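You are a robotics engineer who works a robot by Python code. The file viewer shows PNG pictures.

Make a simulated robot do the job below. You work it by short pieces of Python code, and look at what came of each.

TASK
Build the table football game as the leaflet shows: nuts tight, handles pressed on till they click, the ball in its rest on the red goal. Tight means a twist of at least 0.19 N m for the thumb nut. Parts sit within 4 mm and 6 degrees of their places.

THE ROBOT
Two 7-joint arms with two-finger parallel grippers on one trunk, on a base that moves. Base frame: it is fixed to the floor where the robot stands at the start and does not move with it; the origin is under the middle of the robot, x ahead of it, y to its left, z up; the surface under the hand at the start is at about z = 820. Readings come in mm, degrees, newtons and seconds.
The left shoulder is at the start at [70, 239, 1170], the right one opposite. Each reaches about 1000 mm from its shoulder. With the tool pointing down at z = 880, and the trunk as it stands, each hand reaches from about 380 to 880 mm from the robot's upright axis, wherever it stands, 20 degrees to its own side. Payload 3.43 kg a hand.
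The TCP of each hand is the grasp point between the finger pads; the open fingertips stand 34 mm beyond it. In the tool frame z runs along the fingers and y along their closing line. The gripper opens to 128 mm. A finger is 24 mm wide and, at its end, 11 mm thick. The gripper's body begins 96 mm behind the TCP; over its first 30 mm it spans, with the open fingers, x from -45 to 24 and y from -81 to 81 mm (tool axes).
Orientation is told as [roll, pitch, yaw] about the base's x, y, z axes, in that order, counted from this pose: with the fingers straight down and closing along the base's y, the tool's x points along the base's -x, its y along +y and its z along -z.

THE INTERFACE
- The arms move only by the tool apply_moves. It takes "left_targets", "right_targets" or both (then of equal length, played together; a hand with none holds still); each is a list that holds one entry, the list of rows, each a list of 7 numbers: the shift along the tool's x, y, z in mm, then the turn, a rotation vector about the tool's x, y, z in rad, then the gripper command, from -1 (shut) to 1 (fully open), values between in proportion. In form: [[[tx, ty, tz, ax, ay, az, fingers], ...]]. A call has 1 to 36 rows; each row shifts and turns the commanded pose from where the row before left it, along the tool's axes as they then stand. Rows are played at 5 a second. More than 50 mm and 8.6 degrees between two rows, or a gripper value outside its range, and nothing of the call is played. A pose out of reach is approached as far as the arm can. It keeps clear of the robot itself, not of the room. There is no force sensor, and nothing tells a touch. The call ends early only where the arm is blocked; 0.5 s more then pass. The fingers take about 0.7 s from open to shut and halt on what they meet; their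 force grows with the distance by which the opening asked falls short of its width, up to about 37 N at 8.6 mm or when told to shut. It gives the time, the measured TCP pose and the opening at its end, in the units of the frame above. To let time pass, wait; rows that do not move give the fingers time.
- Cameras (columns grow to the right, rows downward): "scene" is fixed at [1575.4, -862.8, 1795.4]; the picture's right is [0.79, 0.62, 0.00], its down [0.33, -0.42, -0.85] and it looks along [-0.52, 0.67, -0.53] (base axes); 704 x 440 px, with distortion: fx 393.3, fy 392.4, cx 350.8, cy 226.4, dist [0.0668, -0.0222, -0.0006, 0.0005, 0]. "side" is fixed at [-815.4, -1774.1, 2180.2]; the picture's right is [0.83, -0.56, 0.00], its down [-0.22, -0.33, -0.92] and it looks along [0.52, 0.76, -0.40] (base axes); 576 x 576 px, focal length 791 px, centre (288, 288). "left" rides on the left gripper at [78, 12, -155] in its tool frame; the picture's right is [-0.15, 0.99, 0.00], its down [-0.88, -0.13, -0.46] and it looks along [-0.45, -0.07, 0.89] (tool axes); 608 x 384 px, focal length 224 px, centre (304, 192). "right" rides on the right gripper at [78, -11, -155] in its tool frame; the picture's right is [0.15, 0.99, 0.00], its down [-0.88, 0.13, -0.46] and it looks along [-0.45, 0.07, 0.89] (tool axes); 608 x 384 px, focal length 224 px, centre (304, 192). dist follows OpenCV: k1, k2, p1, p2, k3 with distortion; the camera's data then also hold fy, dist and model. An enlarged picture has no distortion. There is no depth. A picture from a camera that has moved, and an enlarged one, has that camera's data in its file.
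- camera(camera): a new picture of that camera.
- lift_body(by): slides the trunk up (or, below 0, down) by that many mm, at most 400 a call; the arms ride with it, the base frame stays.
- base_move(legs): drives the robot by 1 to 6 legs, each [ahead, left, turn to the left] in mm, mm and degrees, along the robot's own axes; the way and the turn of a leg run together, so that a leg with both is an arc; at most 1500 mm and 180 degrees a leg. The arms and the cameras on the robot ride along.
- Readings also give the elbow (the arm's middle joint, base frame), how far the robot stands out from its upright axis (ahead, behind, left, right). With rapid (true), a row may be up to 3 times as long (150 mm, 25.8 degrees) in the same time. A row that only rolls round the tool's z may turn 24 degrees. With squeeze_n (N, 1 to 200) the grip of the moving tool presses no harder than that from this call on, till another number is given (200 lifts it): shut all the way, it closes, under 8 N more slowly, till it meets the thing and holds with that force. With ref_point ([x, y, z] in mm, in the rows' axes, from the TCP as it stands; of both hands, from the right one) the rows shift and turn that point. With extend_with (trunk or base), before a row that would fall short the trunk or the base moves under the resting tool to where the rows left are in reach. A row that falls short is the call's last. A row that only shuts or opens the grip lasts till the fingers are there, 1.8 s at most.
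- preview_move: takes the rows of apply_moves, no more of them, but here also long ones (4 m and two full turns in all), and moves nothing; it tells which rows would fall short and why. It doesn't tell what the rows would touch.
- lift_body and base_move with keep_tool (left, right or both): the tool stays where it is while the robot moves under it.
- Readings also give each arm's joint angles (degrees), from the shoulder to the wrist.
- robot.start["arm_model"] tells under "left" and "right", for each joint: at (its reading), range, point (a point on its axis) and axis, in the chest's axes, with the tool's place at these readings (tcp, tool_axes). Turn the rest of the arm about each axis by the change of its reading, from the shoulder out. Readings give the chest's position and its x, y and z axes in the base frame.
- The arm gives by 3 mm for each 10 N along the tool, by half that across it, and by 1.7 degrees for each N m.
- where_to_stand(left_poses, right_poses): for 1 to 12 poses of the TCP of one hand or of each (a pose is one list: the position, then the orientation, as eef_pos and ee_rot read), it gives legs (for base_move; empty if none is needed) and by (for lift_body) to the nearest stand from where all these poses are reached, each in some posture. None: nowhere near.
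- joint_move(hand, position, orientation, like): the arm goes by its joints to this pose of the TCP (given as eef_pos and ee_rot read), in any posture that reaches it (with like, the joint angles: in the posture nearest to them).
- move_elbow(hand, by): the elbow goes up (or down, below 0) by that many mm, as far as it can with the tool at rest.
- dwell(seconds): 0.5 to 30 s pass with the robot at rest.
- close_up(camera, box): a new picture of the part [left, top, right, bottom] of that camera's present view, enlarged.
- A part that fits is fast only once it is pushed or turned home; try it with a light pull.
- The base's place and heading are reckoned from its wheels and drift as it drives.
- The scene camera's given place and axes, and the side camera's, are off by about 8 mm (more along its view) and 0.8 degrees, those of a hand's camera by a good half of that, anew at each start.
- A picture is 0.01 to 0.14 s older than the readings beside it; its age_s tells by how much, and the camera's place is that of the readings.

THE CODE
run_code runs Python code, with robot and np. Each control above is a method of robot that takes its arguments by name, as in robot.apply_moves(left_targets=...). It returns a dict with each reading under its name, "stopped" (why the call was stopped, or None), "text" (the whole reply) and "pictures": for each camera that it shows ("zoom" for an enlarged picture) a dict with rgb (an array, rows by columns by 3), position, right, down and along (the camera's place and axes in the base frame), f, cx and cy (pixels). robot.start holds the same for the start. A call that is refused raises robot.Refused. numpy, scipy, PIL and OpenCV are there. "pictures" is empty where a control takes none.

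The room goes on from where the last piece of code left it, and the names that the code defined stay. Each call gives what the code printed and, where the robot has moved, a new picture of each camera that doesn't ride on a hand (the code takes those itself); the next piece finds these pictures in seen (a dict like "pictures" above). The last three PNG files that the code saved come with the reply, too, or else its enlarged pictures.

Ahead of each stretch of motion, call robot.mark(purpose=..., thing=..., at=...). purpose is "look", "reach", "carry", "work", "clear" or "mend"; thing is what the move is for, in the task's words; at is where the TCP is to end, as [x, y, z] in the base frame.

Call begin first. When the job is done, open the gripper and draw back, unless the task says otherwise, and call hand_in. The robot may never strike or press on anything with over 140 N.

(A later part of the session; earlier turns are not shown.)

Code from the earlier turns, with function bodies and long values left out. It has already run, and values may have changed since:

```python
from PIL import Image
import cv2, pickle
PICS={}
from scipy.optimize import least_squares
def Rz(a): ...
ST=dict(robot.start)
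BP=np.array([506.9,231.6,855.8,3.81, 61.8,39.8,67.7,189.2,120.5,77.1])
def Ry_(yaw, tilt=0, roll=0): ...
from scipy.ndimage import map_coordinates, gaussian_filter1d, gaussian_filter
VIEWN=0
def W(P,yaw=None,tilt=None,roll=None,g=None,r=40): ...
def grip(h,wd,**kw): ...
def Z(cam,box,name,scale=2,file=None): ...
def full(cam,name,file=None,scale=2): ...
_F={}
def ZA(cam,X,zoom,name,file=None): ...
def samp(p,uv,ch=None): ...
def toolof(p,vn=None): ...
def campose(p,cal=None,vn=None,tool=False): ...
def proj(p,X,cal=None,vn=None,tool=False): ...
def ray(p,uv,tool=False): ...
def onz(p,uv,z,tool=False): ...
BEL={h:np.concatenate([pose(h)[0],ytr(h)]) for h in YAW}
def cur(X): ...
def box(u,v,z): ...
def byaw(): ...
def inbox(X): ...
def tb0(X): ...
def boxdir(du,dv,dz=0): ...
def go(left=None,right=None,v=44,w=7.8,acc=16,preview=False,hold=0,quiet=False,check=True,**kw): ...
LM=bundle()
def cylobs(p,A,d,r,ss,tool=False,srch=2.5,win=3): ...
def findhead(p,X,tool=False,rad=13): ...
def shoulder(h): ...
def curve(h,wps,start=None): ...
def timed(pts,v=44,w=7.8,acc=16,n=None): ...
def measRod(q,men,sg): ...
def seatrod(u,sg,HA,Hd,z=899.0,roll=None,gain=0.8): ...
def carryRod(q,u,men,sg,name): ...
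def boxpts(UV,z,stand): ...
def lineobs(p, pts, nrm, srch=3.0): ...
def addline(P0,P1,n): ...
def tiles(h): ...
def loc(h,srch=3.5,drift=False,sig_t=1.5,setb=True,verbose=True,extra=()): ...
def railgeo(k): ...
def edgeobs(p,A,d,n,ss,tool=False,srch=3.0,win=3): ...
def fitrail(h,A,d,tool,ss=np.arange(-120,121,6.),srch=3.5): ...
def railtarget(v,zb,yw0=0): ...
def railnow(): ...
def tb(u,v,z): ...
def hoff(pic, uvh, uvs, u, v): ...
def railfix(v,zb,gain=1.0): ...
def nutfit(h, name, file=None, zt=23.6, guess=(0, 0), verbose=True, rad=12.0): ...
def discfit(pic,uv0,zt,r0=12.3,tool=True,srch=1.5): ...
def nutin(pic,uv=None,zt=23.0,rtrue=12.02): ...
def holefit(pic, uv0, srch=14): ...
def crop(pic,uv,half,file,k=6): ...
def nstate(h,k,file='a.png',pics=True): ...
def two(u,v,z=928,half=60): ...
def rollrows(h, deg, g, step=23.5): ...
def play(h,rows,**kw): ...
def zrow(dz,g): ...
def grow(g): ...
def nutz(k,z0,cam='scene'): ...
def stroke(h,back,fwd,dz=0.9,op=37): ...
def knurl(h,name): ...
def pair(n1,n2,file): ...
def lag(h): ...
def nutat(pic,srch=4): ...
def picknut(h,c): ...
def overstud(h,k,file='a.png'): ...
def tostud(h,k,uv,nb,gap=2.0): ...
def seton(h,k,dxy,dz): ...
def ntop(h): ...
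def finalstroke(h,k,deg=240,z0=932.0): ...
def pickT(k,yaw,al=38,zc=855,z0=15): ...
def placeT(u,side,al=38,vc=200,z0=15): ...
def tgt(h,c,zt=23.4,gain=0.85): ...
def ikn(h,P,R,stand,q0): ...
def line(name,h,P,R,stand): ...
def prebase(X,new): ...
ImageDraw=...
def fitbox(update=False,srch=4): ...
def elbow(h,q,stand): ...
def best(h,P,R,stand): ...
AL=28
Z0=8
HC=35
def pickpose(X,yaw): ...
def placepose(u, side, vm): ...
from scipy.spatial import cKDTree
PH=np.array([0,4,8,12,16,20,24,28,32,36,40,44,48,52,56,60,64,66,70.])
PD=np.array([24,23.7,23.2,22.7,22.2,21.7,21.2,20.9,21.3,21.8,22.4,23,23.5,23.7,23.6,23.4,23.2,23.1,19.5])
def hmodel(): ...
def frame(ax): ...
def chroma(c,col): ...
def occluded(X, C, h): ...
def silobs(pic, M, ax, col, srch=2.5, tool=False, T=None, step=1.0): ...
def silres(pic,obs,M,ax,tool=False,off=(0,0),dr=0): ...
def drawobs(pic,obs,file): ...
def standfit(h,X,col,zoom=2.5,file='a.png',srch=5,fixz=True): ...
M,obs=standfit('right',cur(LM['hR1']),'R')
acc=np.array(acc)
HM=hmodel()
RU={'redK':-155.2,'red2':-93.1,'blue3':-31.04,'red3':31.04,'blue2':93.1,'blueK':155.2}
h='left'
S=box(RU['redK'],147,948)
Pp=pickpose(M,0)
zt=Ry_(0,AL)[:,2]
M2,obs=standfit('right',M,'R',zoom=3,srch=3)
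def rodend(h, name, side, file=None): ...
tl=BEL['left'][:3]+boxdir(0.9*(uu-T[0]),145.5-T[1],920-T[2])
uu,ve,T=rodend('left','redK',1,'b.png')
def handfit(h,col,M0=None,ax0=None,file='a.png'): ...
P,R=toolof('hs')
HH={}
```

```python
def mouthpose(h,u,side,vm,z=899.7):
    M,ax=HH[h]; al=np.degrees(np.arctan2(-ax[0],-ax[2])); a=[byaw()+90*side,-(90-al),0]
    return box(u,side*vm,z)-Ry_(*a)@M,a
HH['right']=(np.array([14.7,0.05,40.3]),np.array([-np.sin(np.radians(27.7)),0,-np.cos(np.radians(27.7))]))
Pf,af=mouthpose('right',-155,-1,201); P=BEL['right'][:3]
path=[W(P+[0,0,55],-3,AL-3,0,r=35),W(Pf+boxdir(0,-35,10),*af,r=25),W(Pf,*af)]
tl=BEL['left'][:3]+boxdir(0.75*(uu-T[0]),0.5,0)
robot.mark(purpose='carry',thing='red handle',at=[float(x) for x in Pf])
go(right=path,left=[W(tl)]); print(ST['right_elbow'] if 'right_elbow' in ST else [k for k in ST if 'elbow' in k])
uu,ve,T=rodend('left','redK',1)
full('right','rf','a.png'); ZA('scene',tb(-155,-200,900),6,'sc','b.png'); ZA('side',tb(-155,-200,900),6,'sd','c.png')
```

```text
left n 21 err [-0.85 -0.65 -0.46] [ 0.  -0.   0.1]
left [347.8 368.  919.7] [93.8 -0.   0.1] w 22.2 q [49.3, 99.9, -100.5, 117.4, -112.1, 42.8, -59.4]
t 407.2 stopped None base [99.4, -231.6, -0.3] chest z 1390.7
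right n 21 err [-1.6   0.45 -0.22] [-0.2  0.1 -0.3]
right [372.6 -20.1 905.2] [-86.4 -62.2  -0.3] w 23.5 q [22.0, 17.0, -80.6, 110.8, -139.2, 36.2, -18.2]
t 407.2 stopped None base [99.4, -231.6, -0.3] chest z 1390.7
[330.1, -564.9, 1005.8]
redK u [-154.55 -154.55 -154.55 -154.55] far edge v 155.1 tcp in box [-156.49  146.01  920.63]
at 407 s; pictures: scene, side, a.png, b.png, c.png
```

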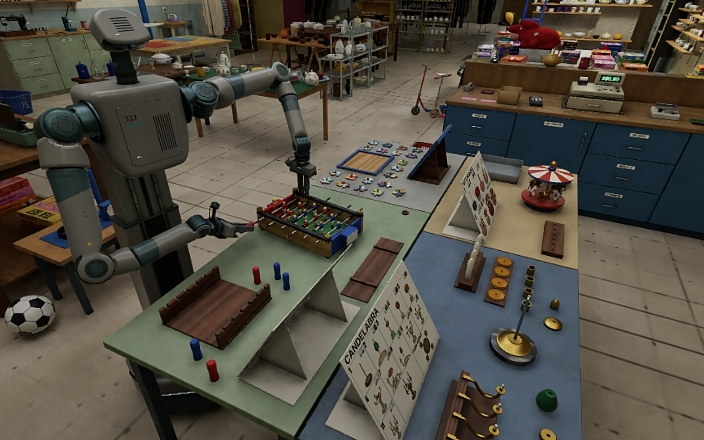

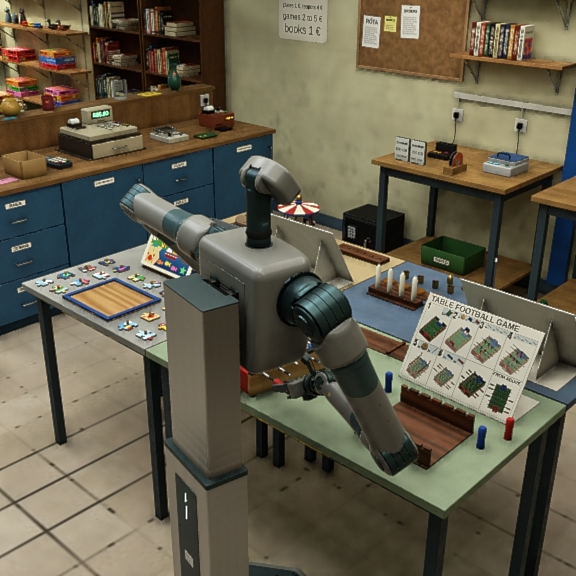

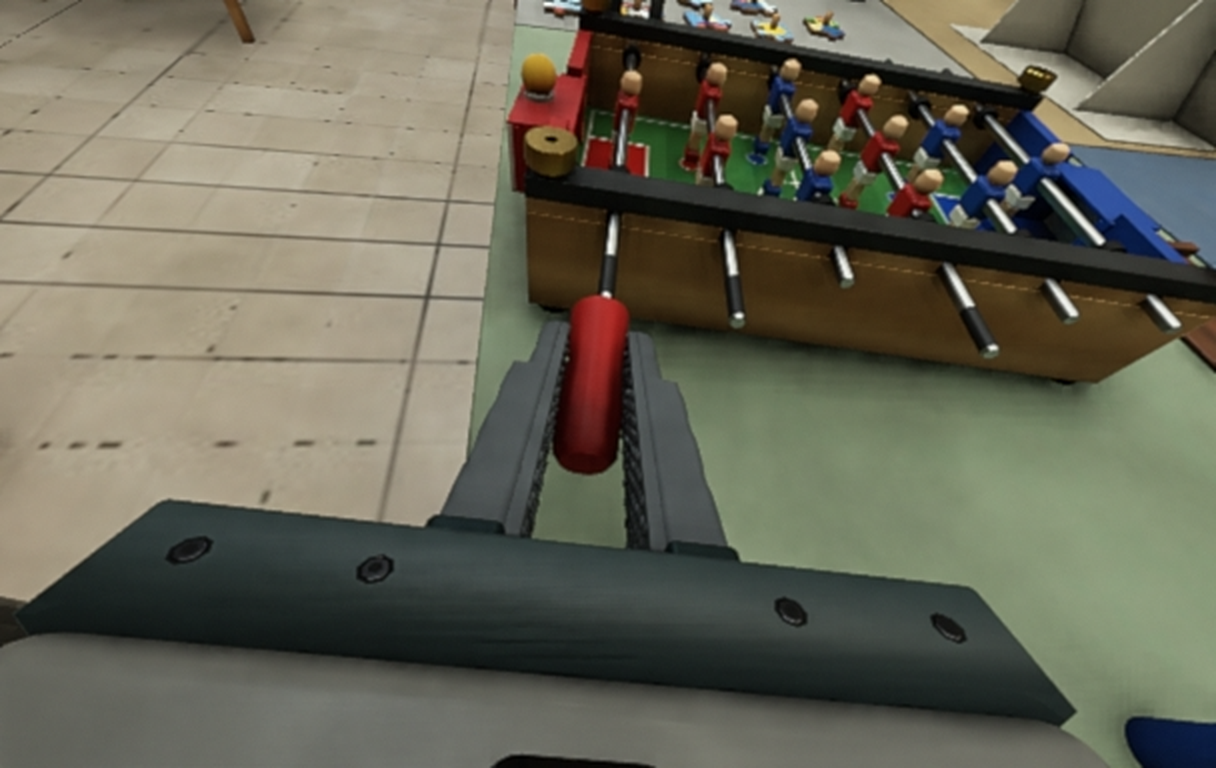

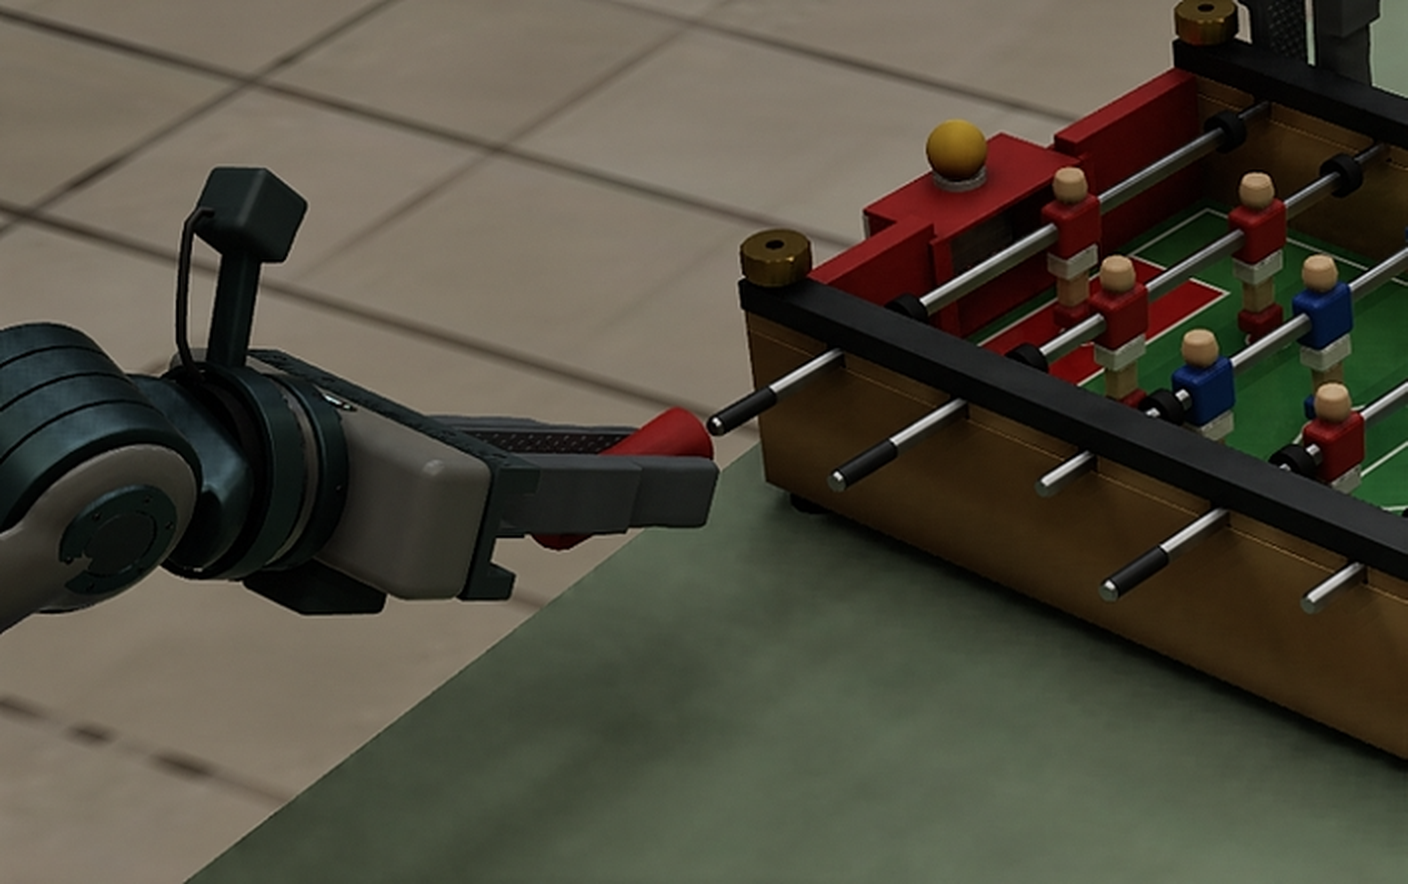

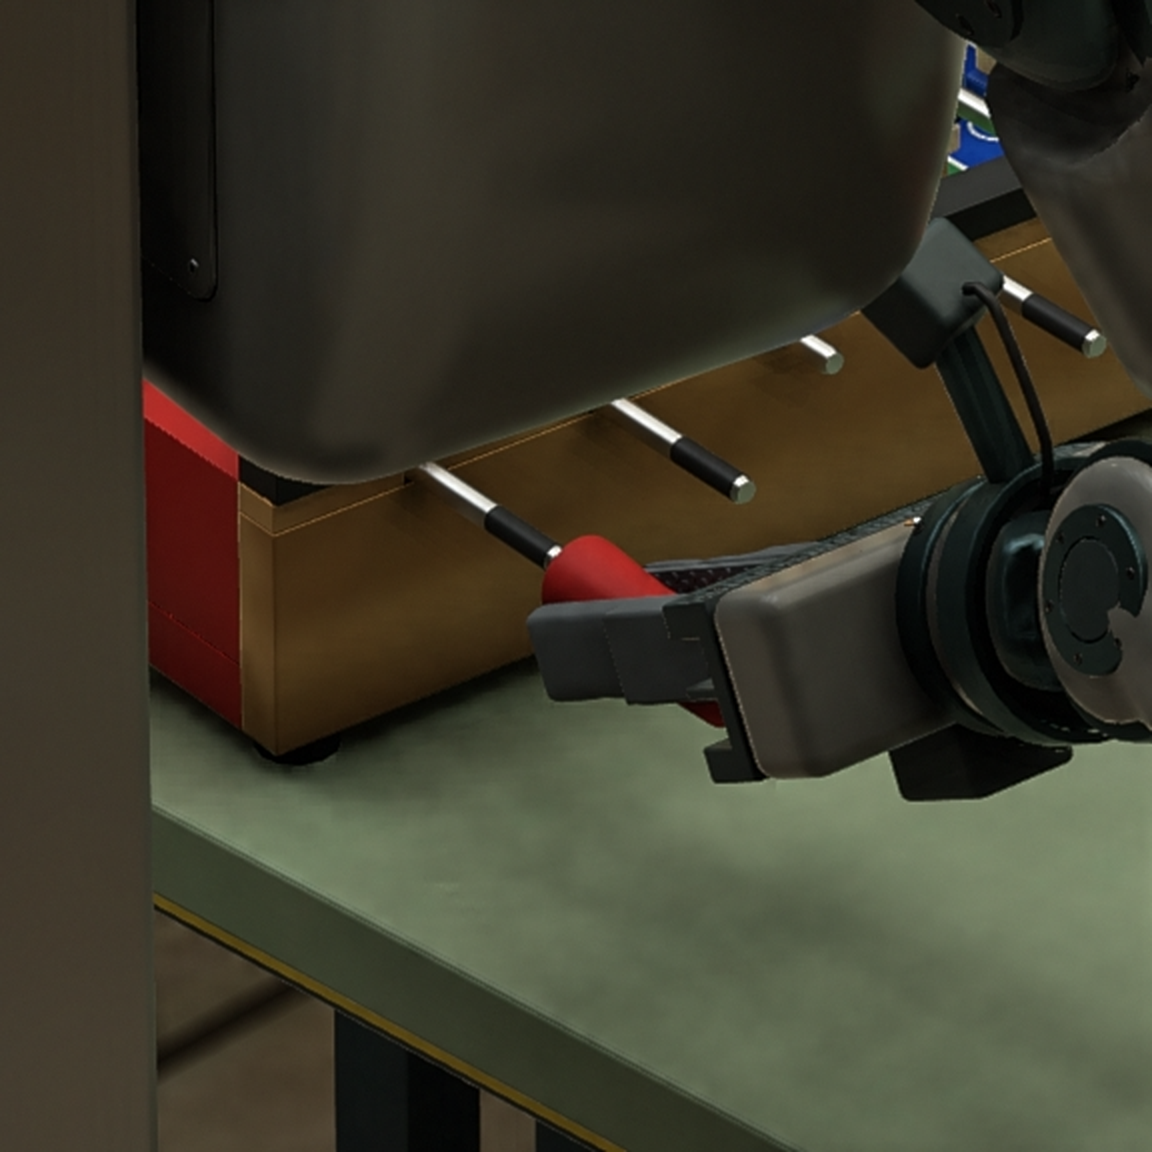

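```python
def sleeve(pic,X0,d,lo,hi):
    # |v| at which the black sleeve begins, read along the rod's side that faces the camera
    p=PICS[pic]; C,R=campose(p); w=C-(X0+d*165); w-=d*(w@d); w/=np.linalg.norm(w); n=np.cross(d,w); s=np.arange(lo,hi,0.05)
    pr=np.mean([samp(p,proj(p,X0+s[:,None]*d+4*(w*np.cos(a)+n*np.sin(a)))) for a in np.linspace(-.6,.6,7)],0).mean(1)
    g=gaussian_filter1d(np.log(pr+10),5,order=1); i=np.nanargmin(g); return s[i],g[i]
def align(h,name,side,col,files=True,cams=None,verbose=True,vs=None):
    u0=RU[name]; loc(h,setb=False,verbose=False); M,ax=HH[h]
    ZA(h,box(u0,side*195,900),2.5,'a_'+h); Pt,Rt=toolof('a_'+h); Rb=Rz(np.radians(byaw())); R0=Rz(np.radians(BP[3]))
    Pb=inbox(Pt); Rtb=Rb.T@Rt; Mb=Pb+Rtb@M; ab=Rtb@ax
    V={'a_'+h:(lambda q:box(*q),Rb)}
    for cam in(('scene','side') if cams is None else cams): ZA(cam,tb(u0,side*195,900),6,'a_'+cam); V['a_'+cam]=(lambda q:tb(*q),R0)
    def unp(x): return np.array(x[:3]),np.array([np.sin(x[3]),side*np.cos(x[3])*np.cos(x[4]),np.sin(x[4])])
    x=np.concatenate([Mb,[np.arcsin(ab[0]),np.arcsin(ab[2])],[u0,899.7],np.zeros(2*len(V))]); x0=x.copy()
    sl={n:sleeve(n,f((u0,0,899.7)),R@[0,side,0],148,min(176,abs(Mb[1])-9)) for n,(f,R) in V.items()} if abs(Mb[1])>160 else {}
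    v1=sl['a_'+h][0] if vs is None else vs; RO={}
    for n,(f,R) in V.items():
        ss=np.arange(v1+3,min(v1+21,abs(Mb[1])-11),2.5) if abs(Mb[1])>v1+22 else np.arange(143,min(v1,abs(Mb[1]))-10,3.)
        o=[q for q in cylobs(n,f((u0,0,899.7)),R@[0,side,0],4.0,ss,srch=2.0,win=1.2) if q[3]>0.006]
        if len(o)>=2:
            c=np.median([q[1] for q in o]); o=[q for q in o if abs(q[1]-c)<0.25]
            if len(o)>=2: RO[n]=[(q[0],proj(n,q[4])) for q in o]
    for it in range(3):
        m,a=unp(x); OB={}
        for n,(f,R) in V.items():
            o=silobs(n,f(m),R@a,col,2.5 if it==0 else 1.2,T=(h,f(Pb),R@Rtb))
            if len(o)>=8: OB[n]=o
        def res(x):
            m,a=unp(x); out=[]
            for i,(n,(f,R)) in enumerate(V.items()):
                p=PICS[n]; C,Rc=campose(p); k=p['f']*p['scale']/((f(m)-C)@Rc[:,2]); off=x[7+2*i:9+2*i]*k
                if n in OB: out.append(silres(n,OB[n],f(m),R@a,off=off)/0.3)
                if n in RO:
                    A=np.array([proj(n,f((x[5],side*s,x[6]))) for s,_ in RO[n]])+off; t=proj(n,f((x[5],side*180,x[6])))-proj(n,f((x[5],side*170,x[6]))); t/=np.linalg.norm(t)
                    out.append((np.array([q for _,q in RO[n]])-A)@[t[1],-t[0]]/k/0.15)
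            return np.concatenate(out+[(x[:3]-x0[:3])/1.5,(x[3:5]-x0[3:5])/np.radians([0.3,0.8]),(x[5:7]-x0[5:7])/[1,0.3],x[7:]/0.5])
        s=least_squares(res,x,loss='soft_l1'); x=s.x
    cov=np.linalg.inv(s.jac.T@s.jac); D=np.zeros((2,len(x))); D[0,0]=D[1,2]=1; D[0,5]=D[1,6]=-1
    if verbose:
        print(name,'mouth',x[:3].round(2),'(by hand pose',Mb.round(2),') dir deg',np.degrees(x[3:5]).round(2),'rod u,z',x[5:7].round(2),'sleeve',{n:round(v[0],1) for n,v in sl.items()})
        print('  mouth-rod (u,z)',(D@x).round(2),'sd',np.sqrt(np.diag(D@cov@D.T)).round(2),'n',{n:(len(OB.get(n,[])),len(RO.get(n,[]))) for n in V},'offs',x[7:].round(2),'tcp-cmd (box)',(Pb-inbox(BEL[h][:3])).round(2))
    if files:
        ims=[]
        for n,(f,R) in V.items():
            p=PICS[n]; im=Image.fromarray(p['rgb']); im=im.resize((im.width*4,im.height*4),Image.LANCZOS); d=ImageDraw.Draw(im)
            for q in [o[2] for o in OB.get(n,[])]+[q for _,q in RO.get(n,[])]: d.ellipse([2*q[0]-1,2*q[1]-1,2*q[0]+1,2*q[1]+1],fill=(255,255,0))
            c=(2*proj(n,f((u0,side*185,900)))).astype(int); ims.append(im.crop((c[0]-260,c[1]-320,c[0]+260,c[1]+320)))
        im=Image.new('RGB',(520*len(ims),640))
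        for i,q in enumerate(ims): im.paste(q,(520*i,0))
        im.save('a.png')
    return dict(e=D@x,m=x[:3],sleeve=v1,dir=np.degrees(x[3:5]),P=Pb)
HH['right']=handfit('right','R',*HH['right'],file=None)
A=align('right','redK',-1,'R')
```

```text
in hand: mouth [14.78 -0.14 41.56] angle 30.60 side 0.09 n 91 rms 0.20 sd [0.07 0.06 0.27] [0.61 0.09]
redK mouth [-155.89 -201.    899.68] (by hand pose [-156.28 -199.96  899.63] ) dir deg [-0.01 -0.42] rod u,z [-154.24  899.8 ] sleeve {'a_right': np.float64(163.2), 'a_scene': np.float64(163.9), 'a_side': np.float64(164.1)}
  mouth-rod (u,z) [-1.64 -0.12] sd [0.08 0.1 ] n {'a_right': (60, 8), 'a_scene': (50, 8), 'a_side': (42, 8)} offs [-0.4  -0.47 -1.13 -0.01  0.37 -0.18] tcp-cmd (box) [-1.01 -0.12  0.47]
at 407 s; pictures: a.png
```

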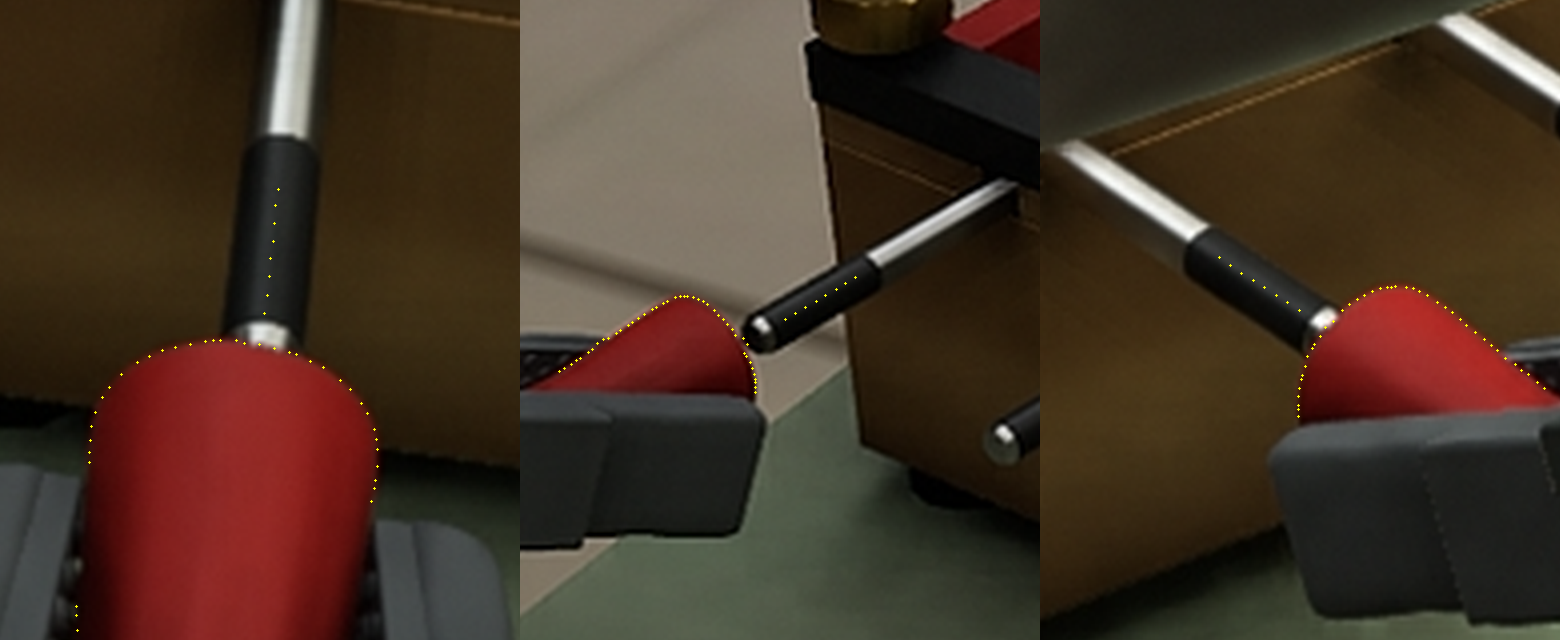

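```python
HH['right']=(np.array([14.7,0.05,40.3]),np.array([-np.sin(np.radians(27.7)),0,-np.cos(np.radians(27.7))]))
go(left=[W(BEL['left'][:3]+boxdir(0.7,0,0))],right=[W(BEL['right'][:3]+boxdir(1.3,7.5,0.1))],v=4,acc=4,quiet=True)
uu,ve,T=rodend('left','redK',1)
if abs(uu-T[0])<1.3:
    robot.mark(purpose='reach',thing='red rod',at=[float(x) for x in BEL['left'][:3]]); grip('left',0)
A=align('right','redK',-1,'R')
```

```text
redK u [-154.5 -154.5 -154.5 -154.5] far edge v 155.1 tcp in box [-155.61  145.9   920.43]
left [348.2 368.6 919.7] [94.   0.1 -0.1] w 6.7 q [49.2, 99.9, -100.5, 117.5, -112.7, 42.6, -58.8]
t 408.9 stopped None base [99.4, -231.6, -0.3] chest z 1390.7
redK mouth [-154.33 -193.27  900.24] (by hand pose [-154.36 -193.42  900.84] ) dir deg [ 0.09 -0.3 ] rod u,z [-154.15  899.8 ] sleeve {'a_right': np.float64(162.9), 'a_scene': np.float64(163.7), 'a_side': np.float64(164.2)}
  mouth-rod (u,z) [-0.18  0.44] sd [0.08 0.1 ] n {'a_right': (68, 6), 'a_scene': (47, 7), 'a_side': (42, 7)} offs [-0.22 -0.52 -1.04  0.    0.43 -0.22] tcp-cmd (box) [-0.57  0.09  1.1 ]
at 409 s; pictures: scene, side, a.png
```

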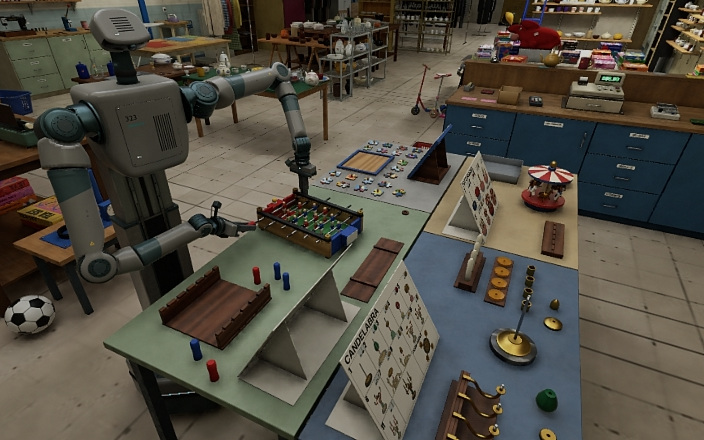

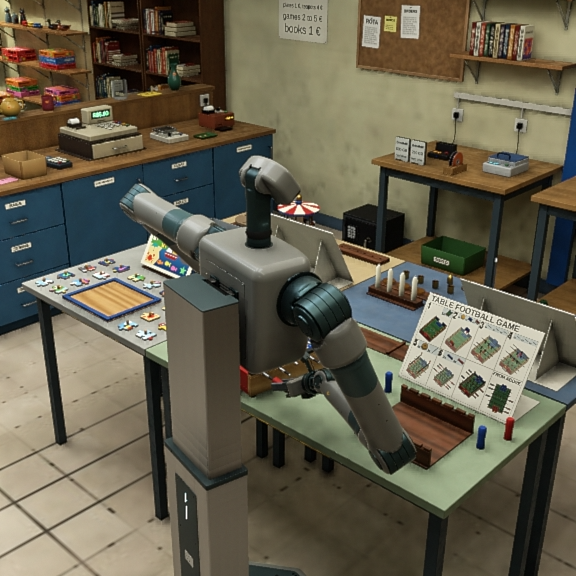

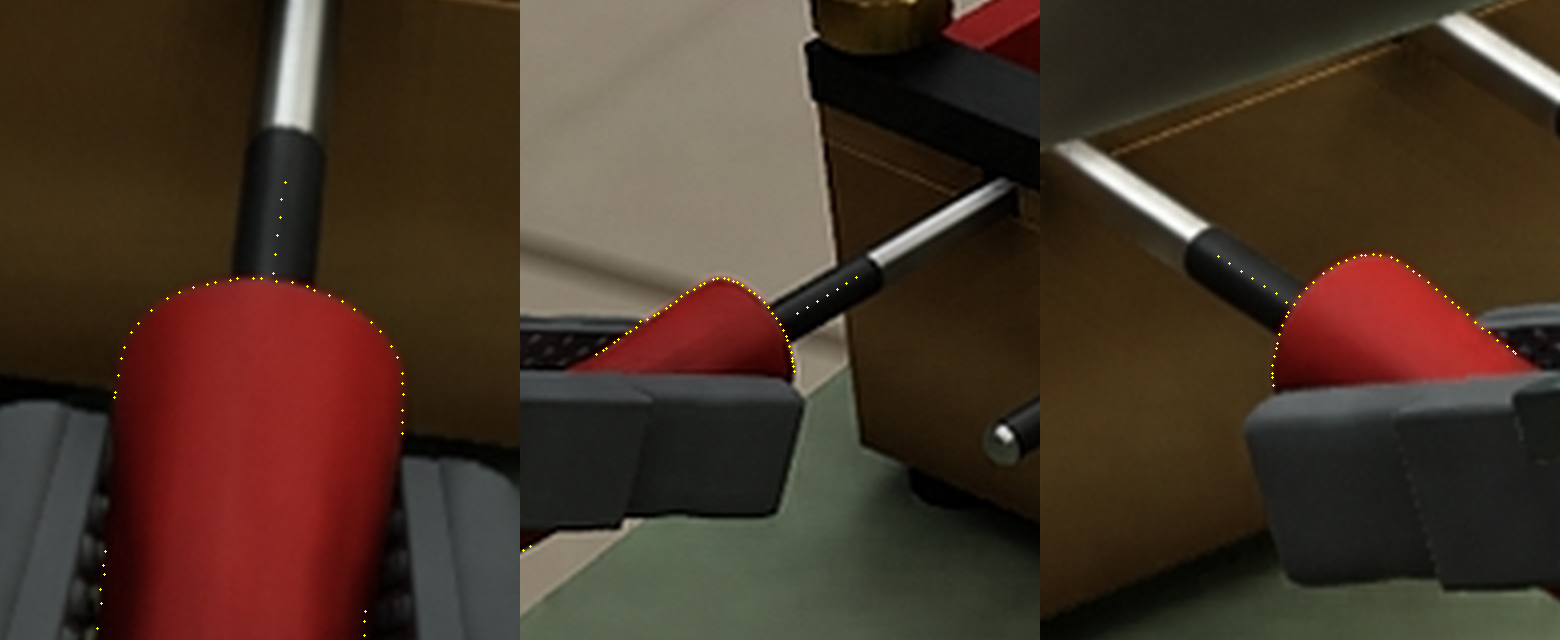

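```python
robot.mark(purpose='work',thing='red handle',at=[float(x) for x in BEL['right'][:3]+boxdir(0,30)])
go(right=[W(BEL['right'][:3]+boxdir(0.1,14,-0.3))],v=4,acc=3,quiet=True)
A=align('right','redK',-1,'R'); rodend('left','redK',1)
```

```text
redK mouth [-154.85 -180.18  899.28] (by hand pose [-154.42 -180.12  899.56] ) dir deg [-0.06 -0.47] rod u,z [-154.74  899.63] sleeve {'a_right': np.float64(163.3), 'a_scene': np.float64(164.0), 'a_side': np.float64(164.6)}
  mouth-rod (u,z) [-0.11 -0.35] sd [0.11 0.14] n {'a_right': (90, 4), 'a_scene': (47, 3), 'a_side': (41, 3)} offs [ 0.29 -0.33 -0.6   0.15  0.91 -0.1 ] tcp-cmd (box) [-0.74 -0.61  0.09]
redK u [-152.94 -152.94 -153.09 -153.69] far edge v 154.3 tcp in box [-155.74  145.75  920.11]
at 410 s; pictures: scene, side, a.png
```

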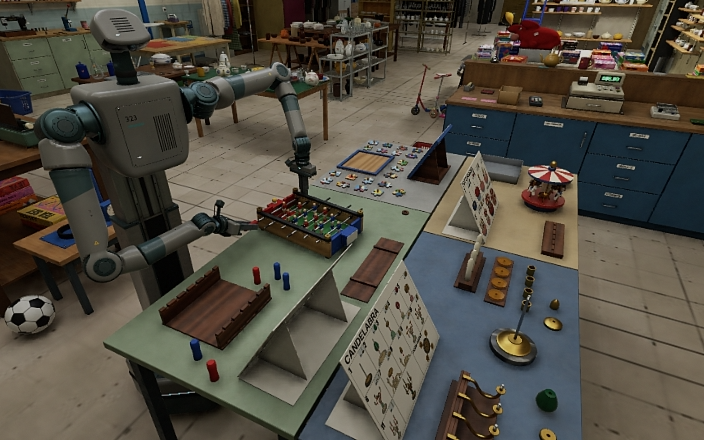

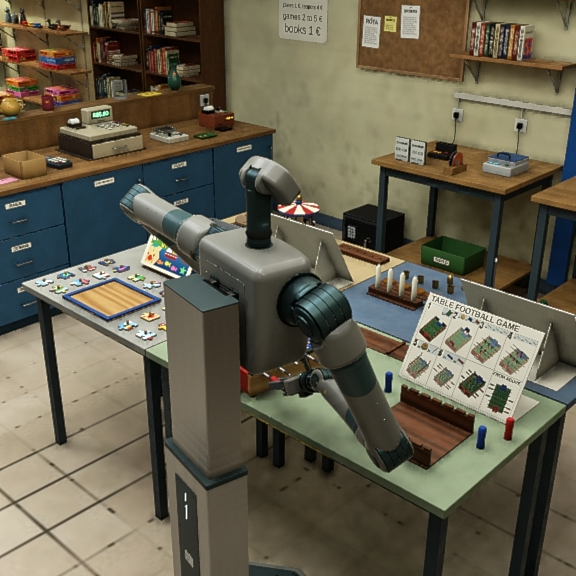

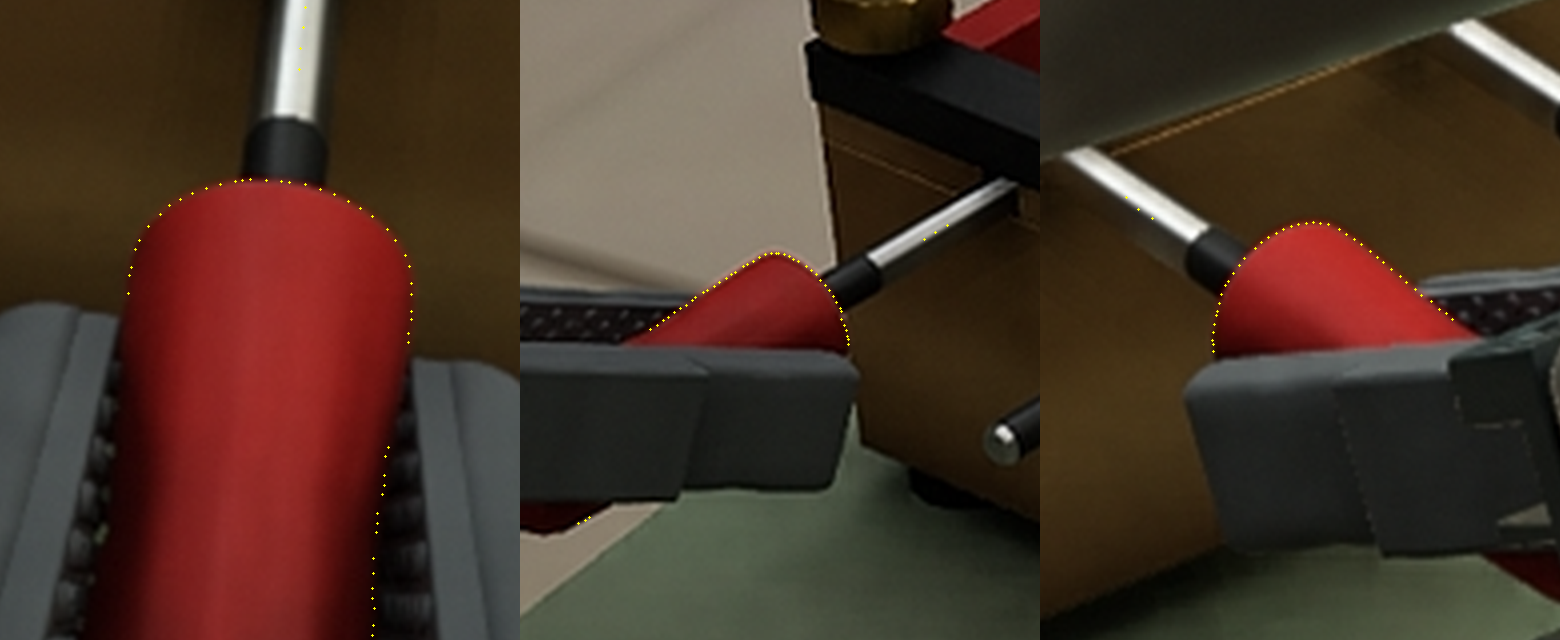

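```python
MEN={'redK':[0],'blueK':[0],'red2':[-42,42],'blue2':[-42,42],'red3':[-58,0,58],'blue3':[-58,0,58]}
def headv(name,guess=0,cams=('scene',),verbose=True):
    out=[]
    for cam in cams:
        ZA(cam,tb(RU[name],0,915),6,'hv')
        for m in MEN[name]:
            f=findhead('hv',tb(RU[name],m+guess,917),rad=12)
            if f:
                C,d=ray('hv',f[0]); Cb=tb0(C); db=Rz(np.radians(BP[3])).T@d; q=Cb+db*(RU[name]-Cb[0])/db[0]; out.append((cam,m,round(float(q[1]-m),2),round(float(q[2]),1),round(float(f[1]))))
    if verbose: print(name,out)
    return out
for n in RU: headv(n)
def pstate(hp,hs,name,side,col,**kw):
    A=align(hp,name,side,col,**kw); loc(hs,setb=False,verbose=False); Ps=inbox(toolof(_F[(hs,VIEWN)])[0]); print('  steady tcp',Ps.round(2),'tcp-cmd',(Ps-inbox(BEL[hs][:3])).round(2)); headv(name); return A
A=pstate('right','left','redK',-1,'R',files=False,vs=164)
go(right=[W(BEL['right'][:3]+boxdir(0,19,0))],v=4,acc=3,quiet=True)
A=pstate('right','left','redK',-1,'R',vs=164)
```

```text
redK []
red2 [('scene', -42, -0.28, 916.8, 118), ('scene', 42, -3.82, 916.7, 116)]
blue3 []
red3 [('scene', -58, -8.67, 917.0, 113), ('scene', 0, 1.25, 916.6, 114)]
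blue2 []
blueK []
redK mouth [-154.86 -180.2   899.26] (by hand pose [-154.43 -180.13  899.53] ) dir deg [-0.05 -0.49] rod u,z [-154.75  899.64] sleeve {'a_right': np.float64(163.4), 'a_scene': np.float64(164.0), 'a_side': np.float64(164.6)}
  mouth-rod (u,z) [-0.11 -0.38] sd [0.11 0.13] n {'a_right': (89, 3), 'a_scene': (47, 3), 'a_side': (41, 4)} offs [ 0.28 -0.32 -0.59  0.13  0.9  -0.12] tcp-cmd (box) [-0.75 -0.63  0.06]
  steady tcp [-155.72  145.75  920.1 ] tcp-cmd [-1.66 -0.78 -0.06]
redK []
redK mouth [-154.79 -161.66  899.72] (by hand pose [-154.44 -161.77  899.68] ) dir deg [ 0.05 -0.29] rod u,z [-154.59  899.47] sleeve {'a_right': np.float64(152.5), 'a_scene': np.float64(151.5), 'a_side': np.float64(149.0)}
  mouth-rod (u,z) [-0.2   0.26] sd [0.14 0.13] n {'a_right': (88, 2), 'a_scene': (47, 3), 'a_side': (40, 3)} offs [ 0.16  0.   -0.71  0.15  0.67 -0.16] tcp-cmd (box) [-0.68 -1.24  0.35]
  steady tcp [-155.71  146.84  920.19] tcp-cmd [-1.65  0.31  0.03]
redK []
at 412 s; pictures: scene, side, a.png
```

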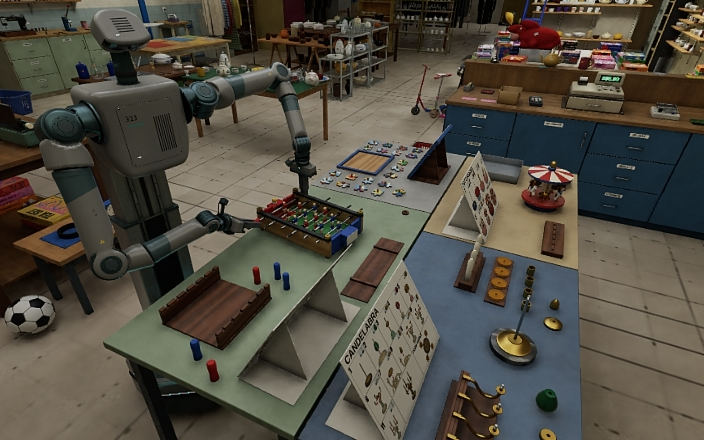

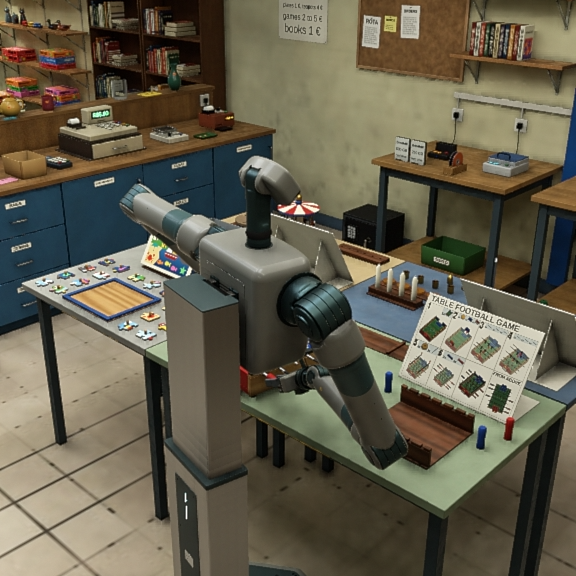

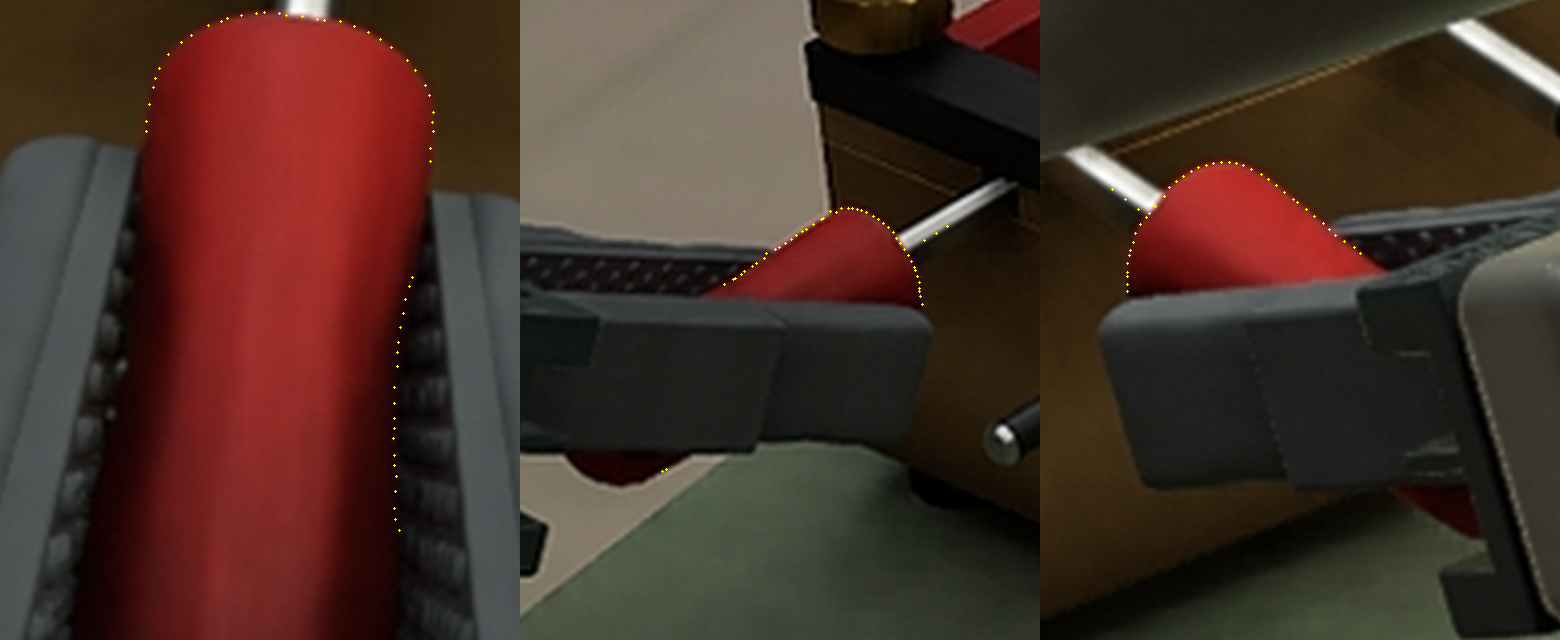

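```python
def rodshift(name,ref,new=None,m=None):
    m=MEN[name][-1] if m is None else m
    if new is None: ZA('scene',tb(RU[name],0,915),6,'hv'); new='hv'
    g=np.array([tb(RU[name],m+a,z) for a in np.arange(-10,10.1,.7) for z in np.arange(905,924,.7)]); a=samp(PICS[ref],proj(ref,g)); d=Rz(np.radians(BP[3]))@[0,1,0]
    def nz(a): a=np.log(a+10); return a-a.mean(0)
    ds=np.arange(-20,20,0.1); e=[np.mean((nz(samp(PICS[new],proj(new,g+d*x)))-nz(a))**2) for x in ds]; i=np.nanargmin(e); return round(float(ds[i]),2),round(float(e[i]),4)
print(rodshift('redK','sc'))
def pstate(hp,hs,name,side,col,ref,files=False):
    A=align(hp,name,side,col,files=files,vs=164,verbose=False); loc(hs,setb=False,verbose=False); Ps=inbox(toolof(_F[(hs,VIEWN)])[0]); sh=rodshift(name,ref)
    print('mouth',A['m'].round(2),'dir',A['dir'].round(1),'rod shift',sh,'=> mouth on rod %.2f'%(side*(A['m'][1]-sh[0])),'| press tcp-cmd',(A['P']-inbox(BEL[hp][:3])).round(2),'steady tcp-cmd',(Ps-inbox(BEL[hs][:3])).round(2)); A['sh']=sh[0]; return A
A=pstate('right','left','redK',-1,'R','sc')
go(right=[W(BEL['right'][:3]+boxdir(0,4,0))],v=3,acc=3,quiet=True)
A=pstate('right','left','redK',-1,'R','sc',True)
```

```text
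(1.0, 0.0063)
mouth [-154.77 -161.62  899.68] dir [ 0.1 -0.3] rod shift (1.0, 0.0063) => mouth on rod 162.62 | press tcp-cmd [-0.69 -1.25  0.35] steady tcp-cmd [-1.63  0.32 -0.01]
mouth [-154.69 -160.36  899.71] dir [ 0.1 -0.4] rod shift (2.6, 0.0062) => mouth on rod 162.96 | press tcp-cmd [-0.63 -3.95  0.31] steady tcp-cmd [-1.74  1.84  0.03]
at 413 s; pictures: scene, side, a.png
```

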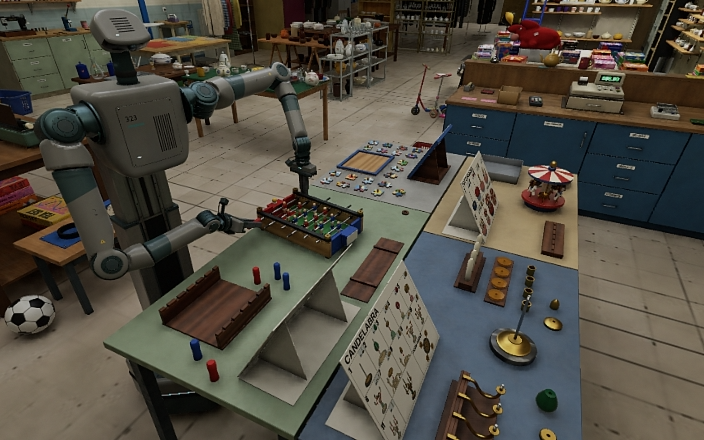

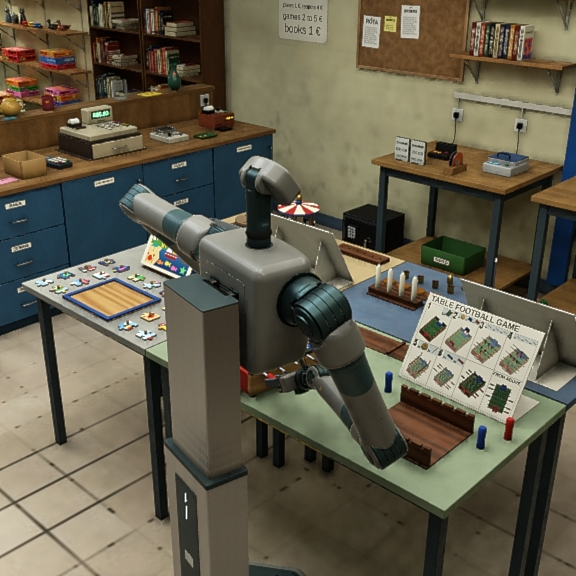

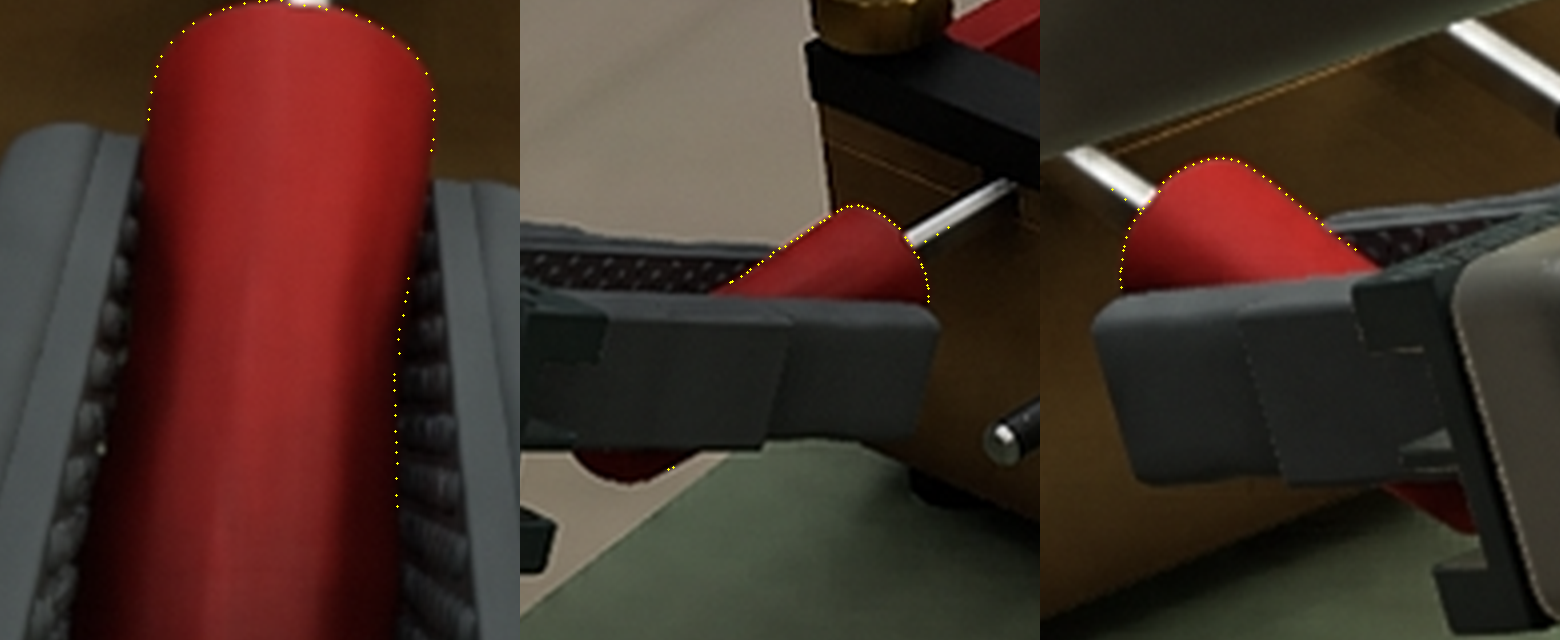

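```python
go(right=[W(BEL['right'][:3]+boxdir(0,7,-0.6))],v=3,acc=3,quiet=True)
A=pstate('right','left','redK',-1,'R','sc',True)
```

```text
mouth [-154.45 -156.92  899.58] dir [ 0.1 -0.3] rod shift (5.9, 0.0109) => mouth on rod 162.82 | press tcp-cmd [-0.5  -7.46  0.62] steady tcp-cmd [-1.78  4.95  0.55]
at 414 s; pictures: scene, side, a.png
```

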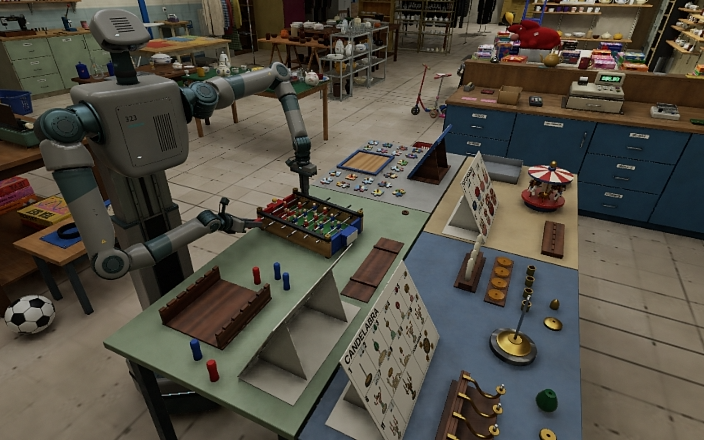

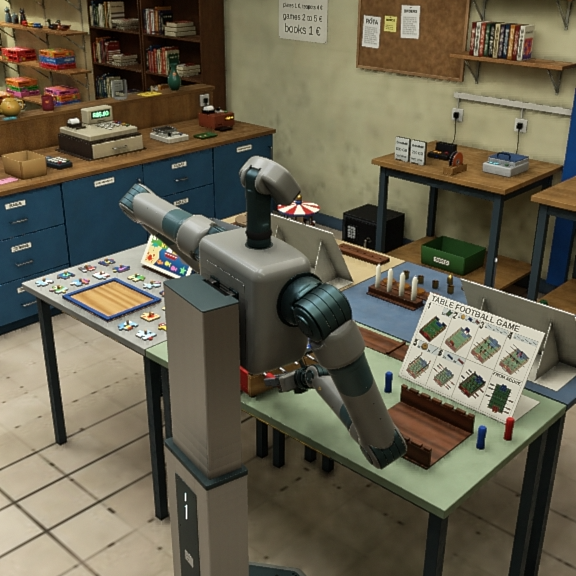

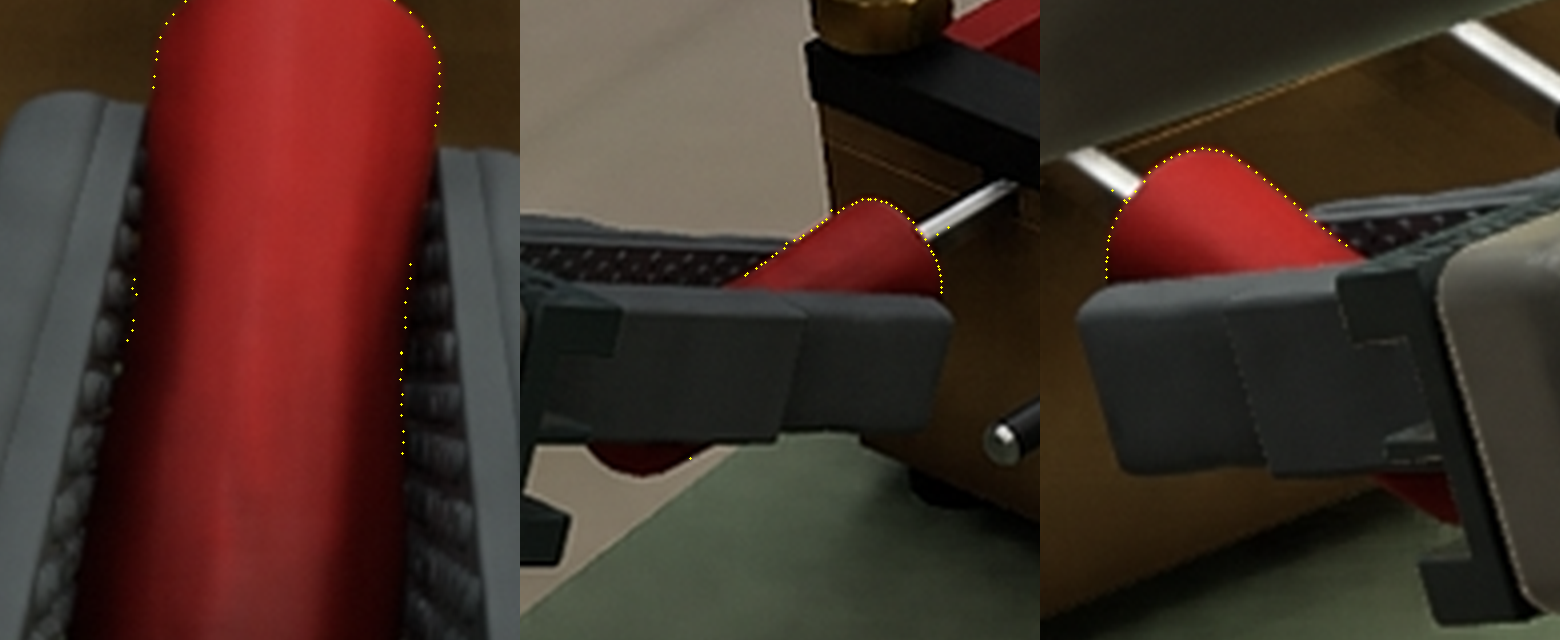

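```python
go(right=[W(BEL['right'][:3]+boxdir(0,-17.5,0.8))],v=5,acc=3,quiet=True)
A=pstate('right','left','redK',-1,'R','sc',True)
```

```text
mouth [-155.65 -164.05  900.04] dir [-0.1 -0.3] rod shift (-1.3, 0.0168) => mouth on rod 162.75 | press tcp-cmd [-1.75  2.83  0.63] steady tcp-cmd [-1.63 -2.17 -0.1 ]
at 415 s; pictures: scene, side, a.png
```

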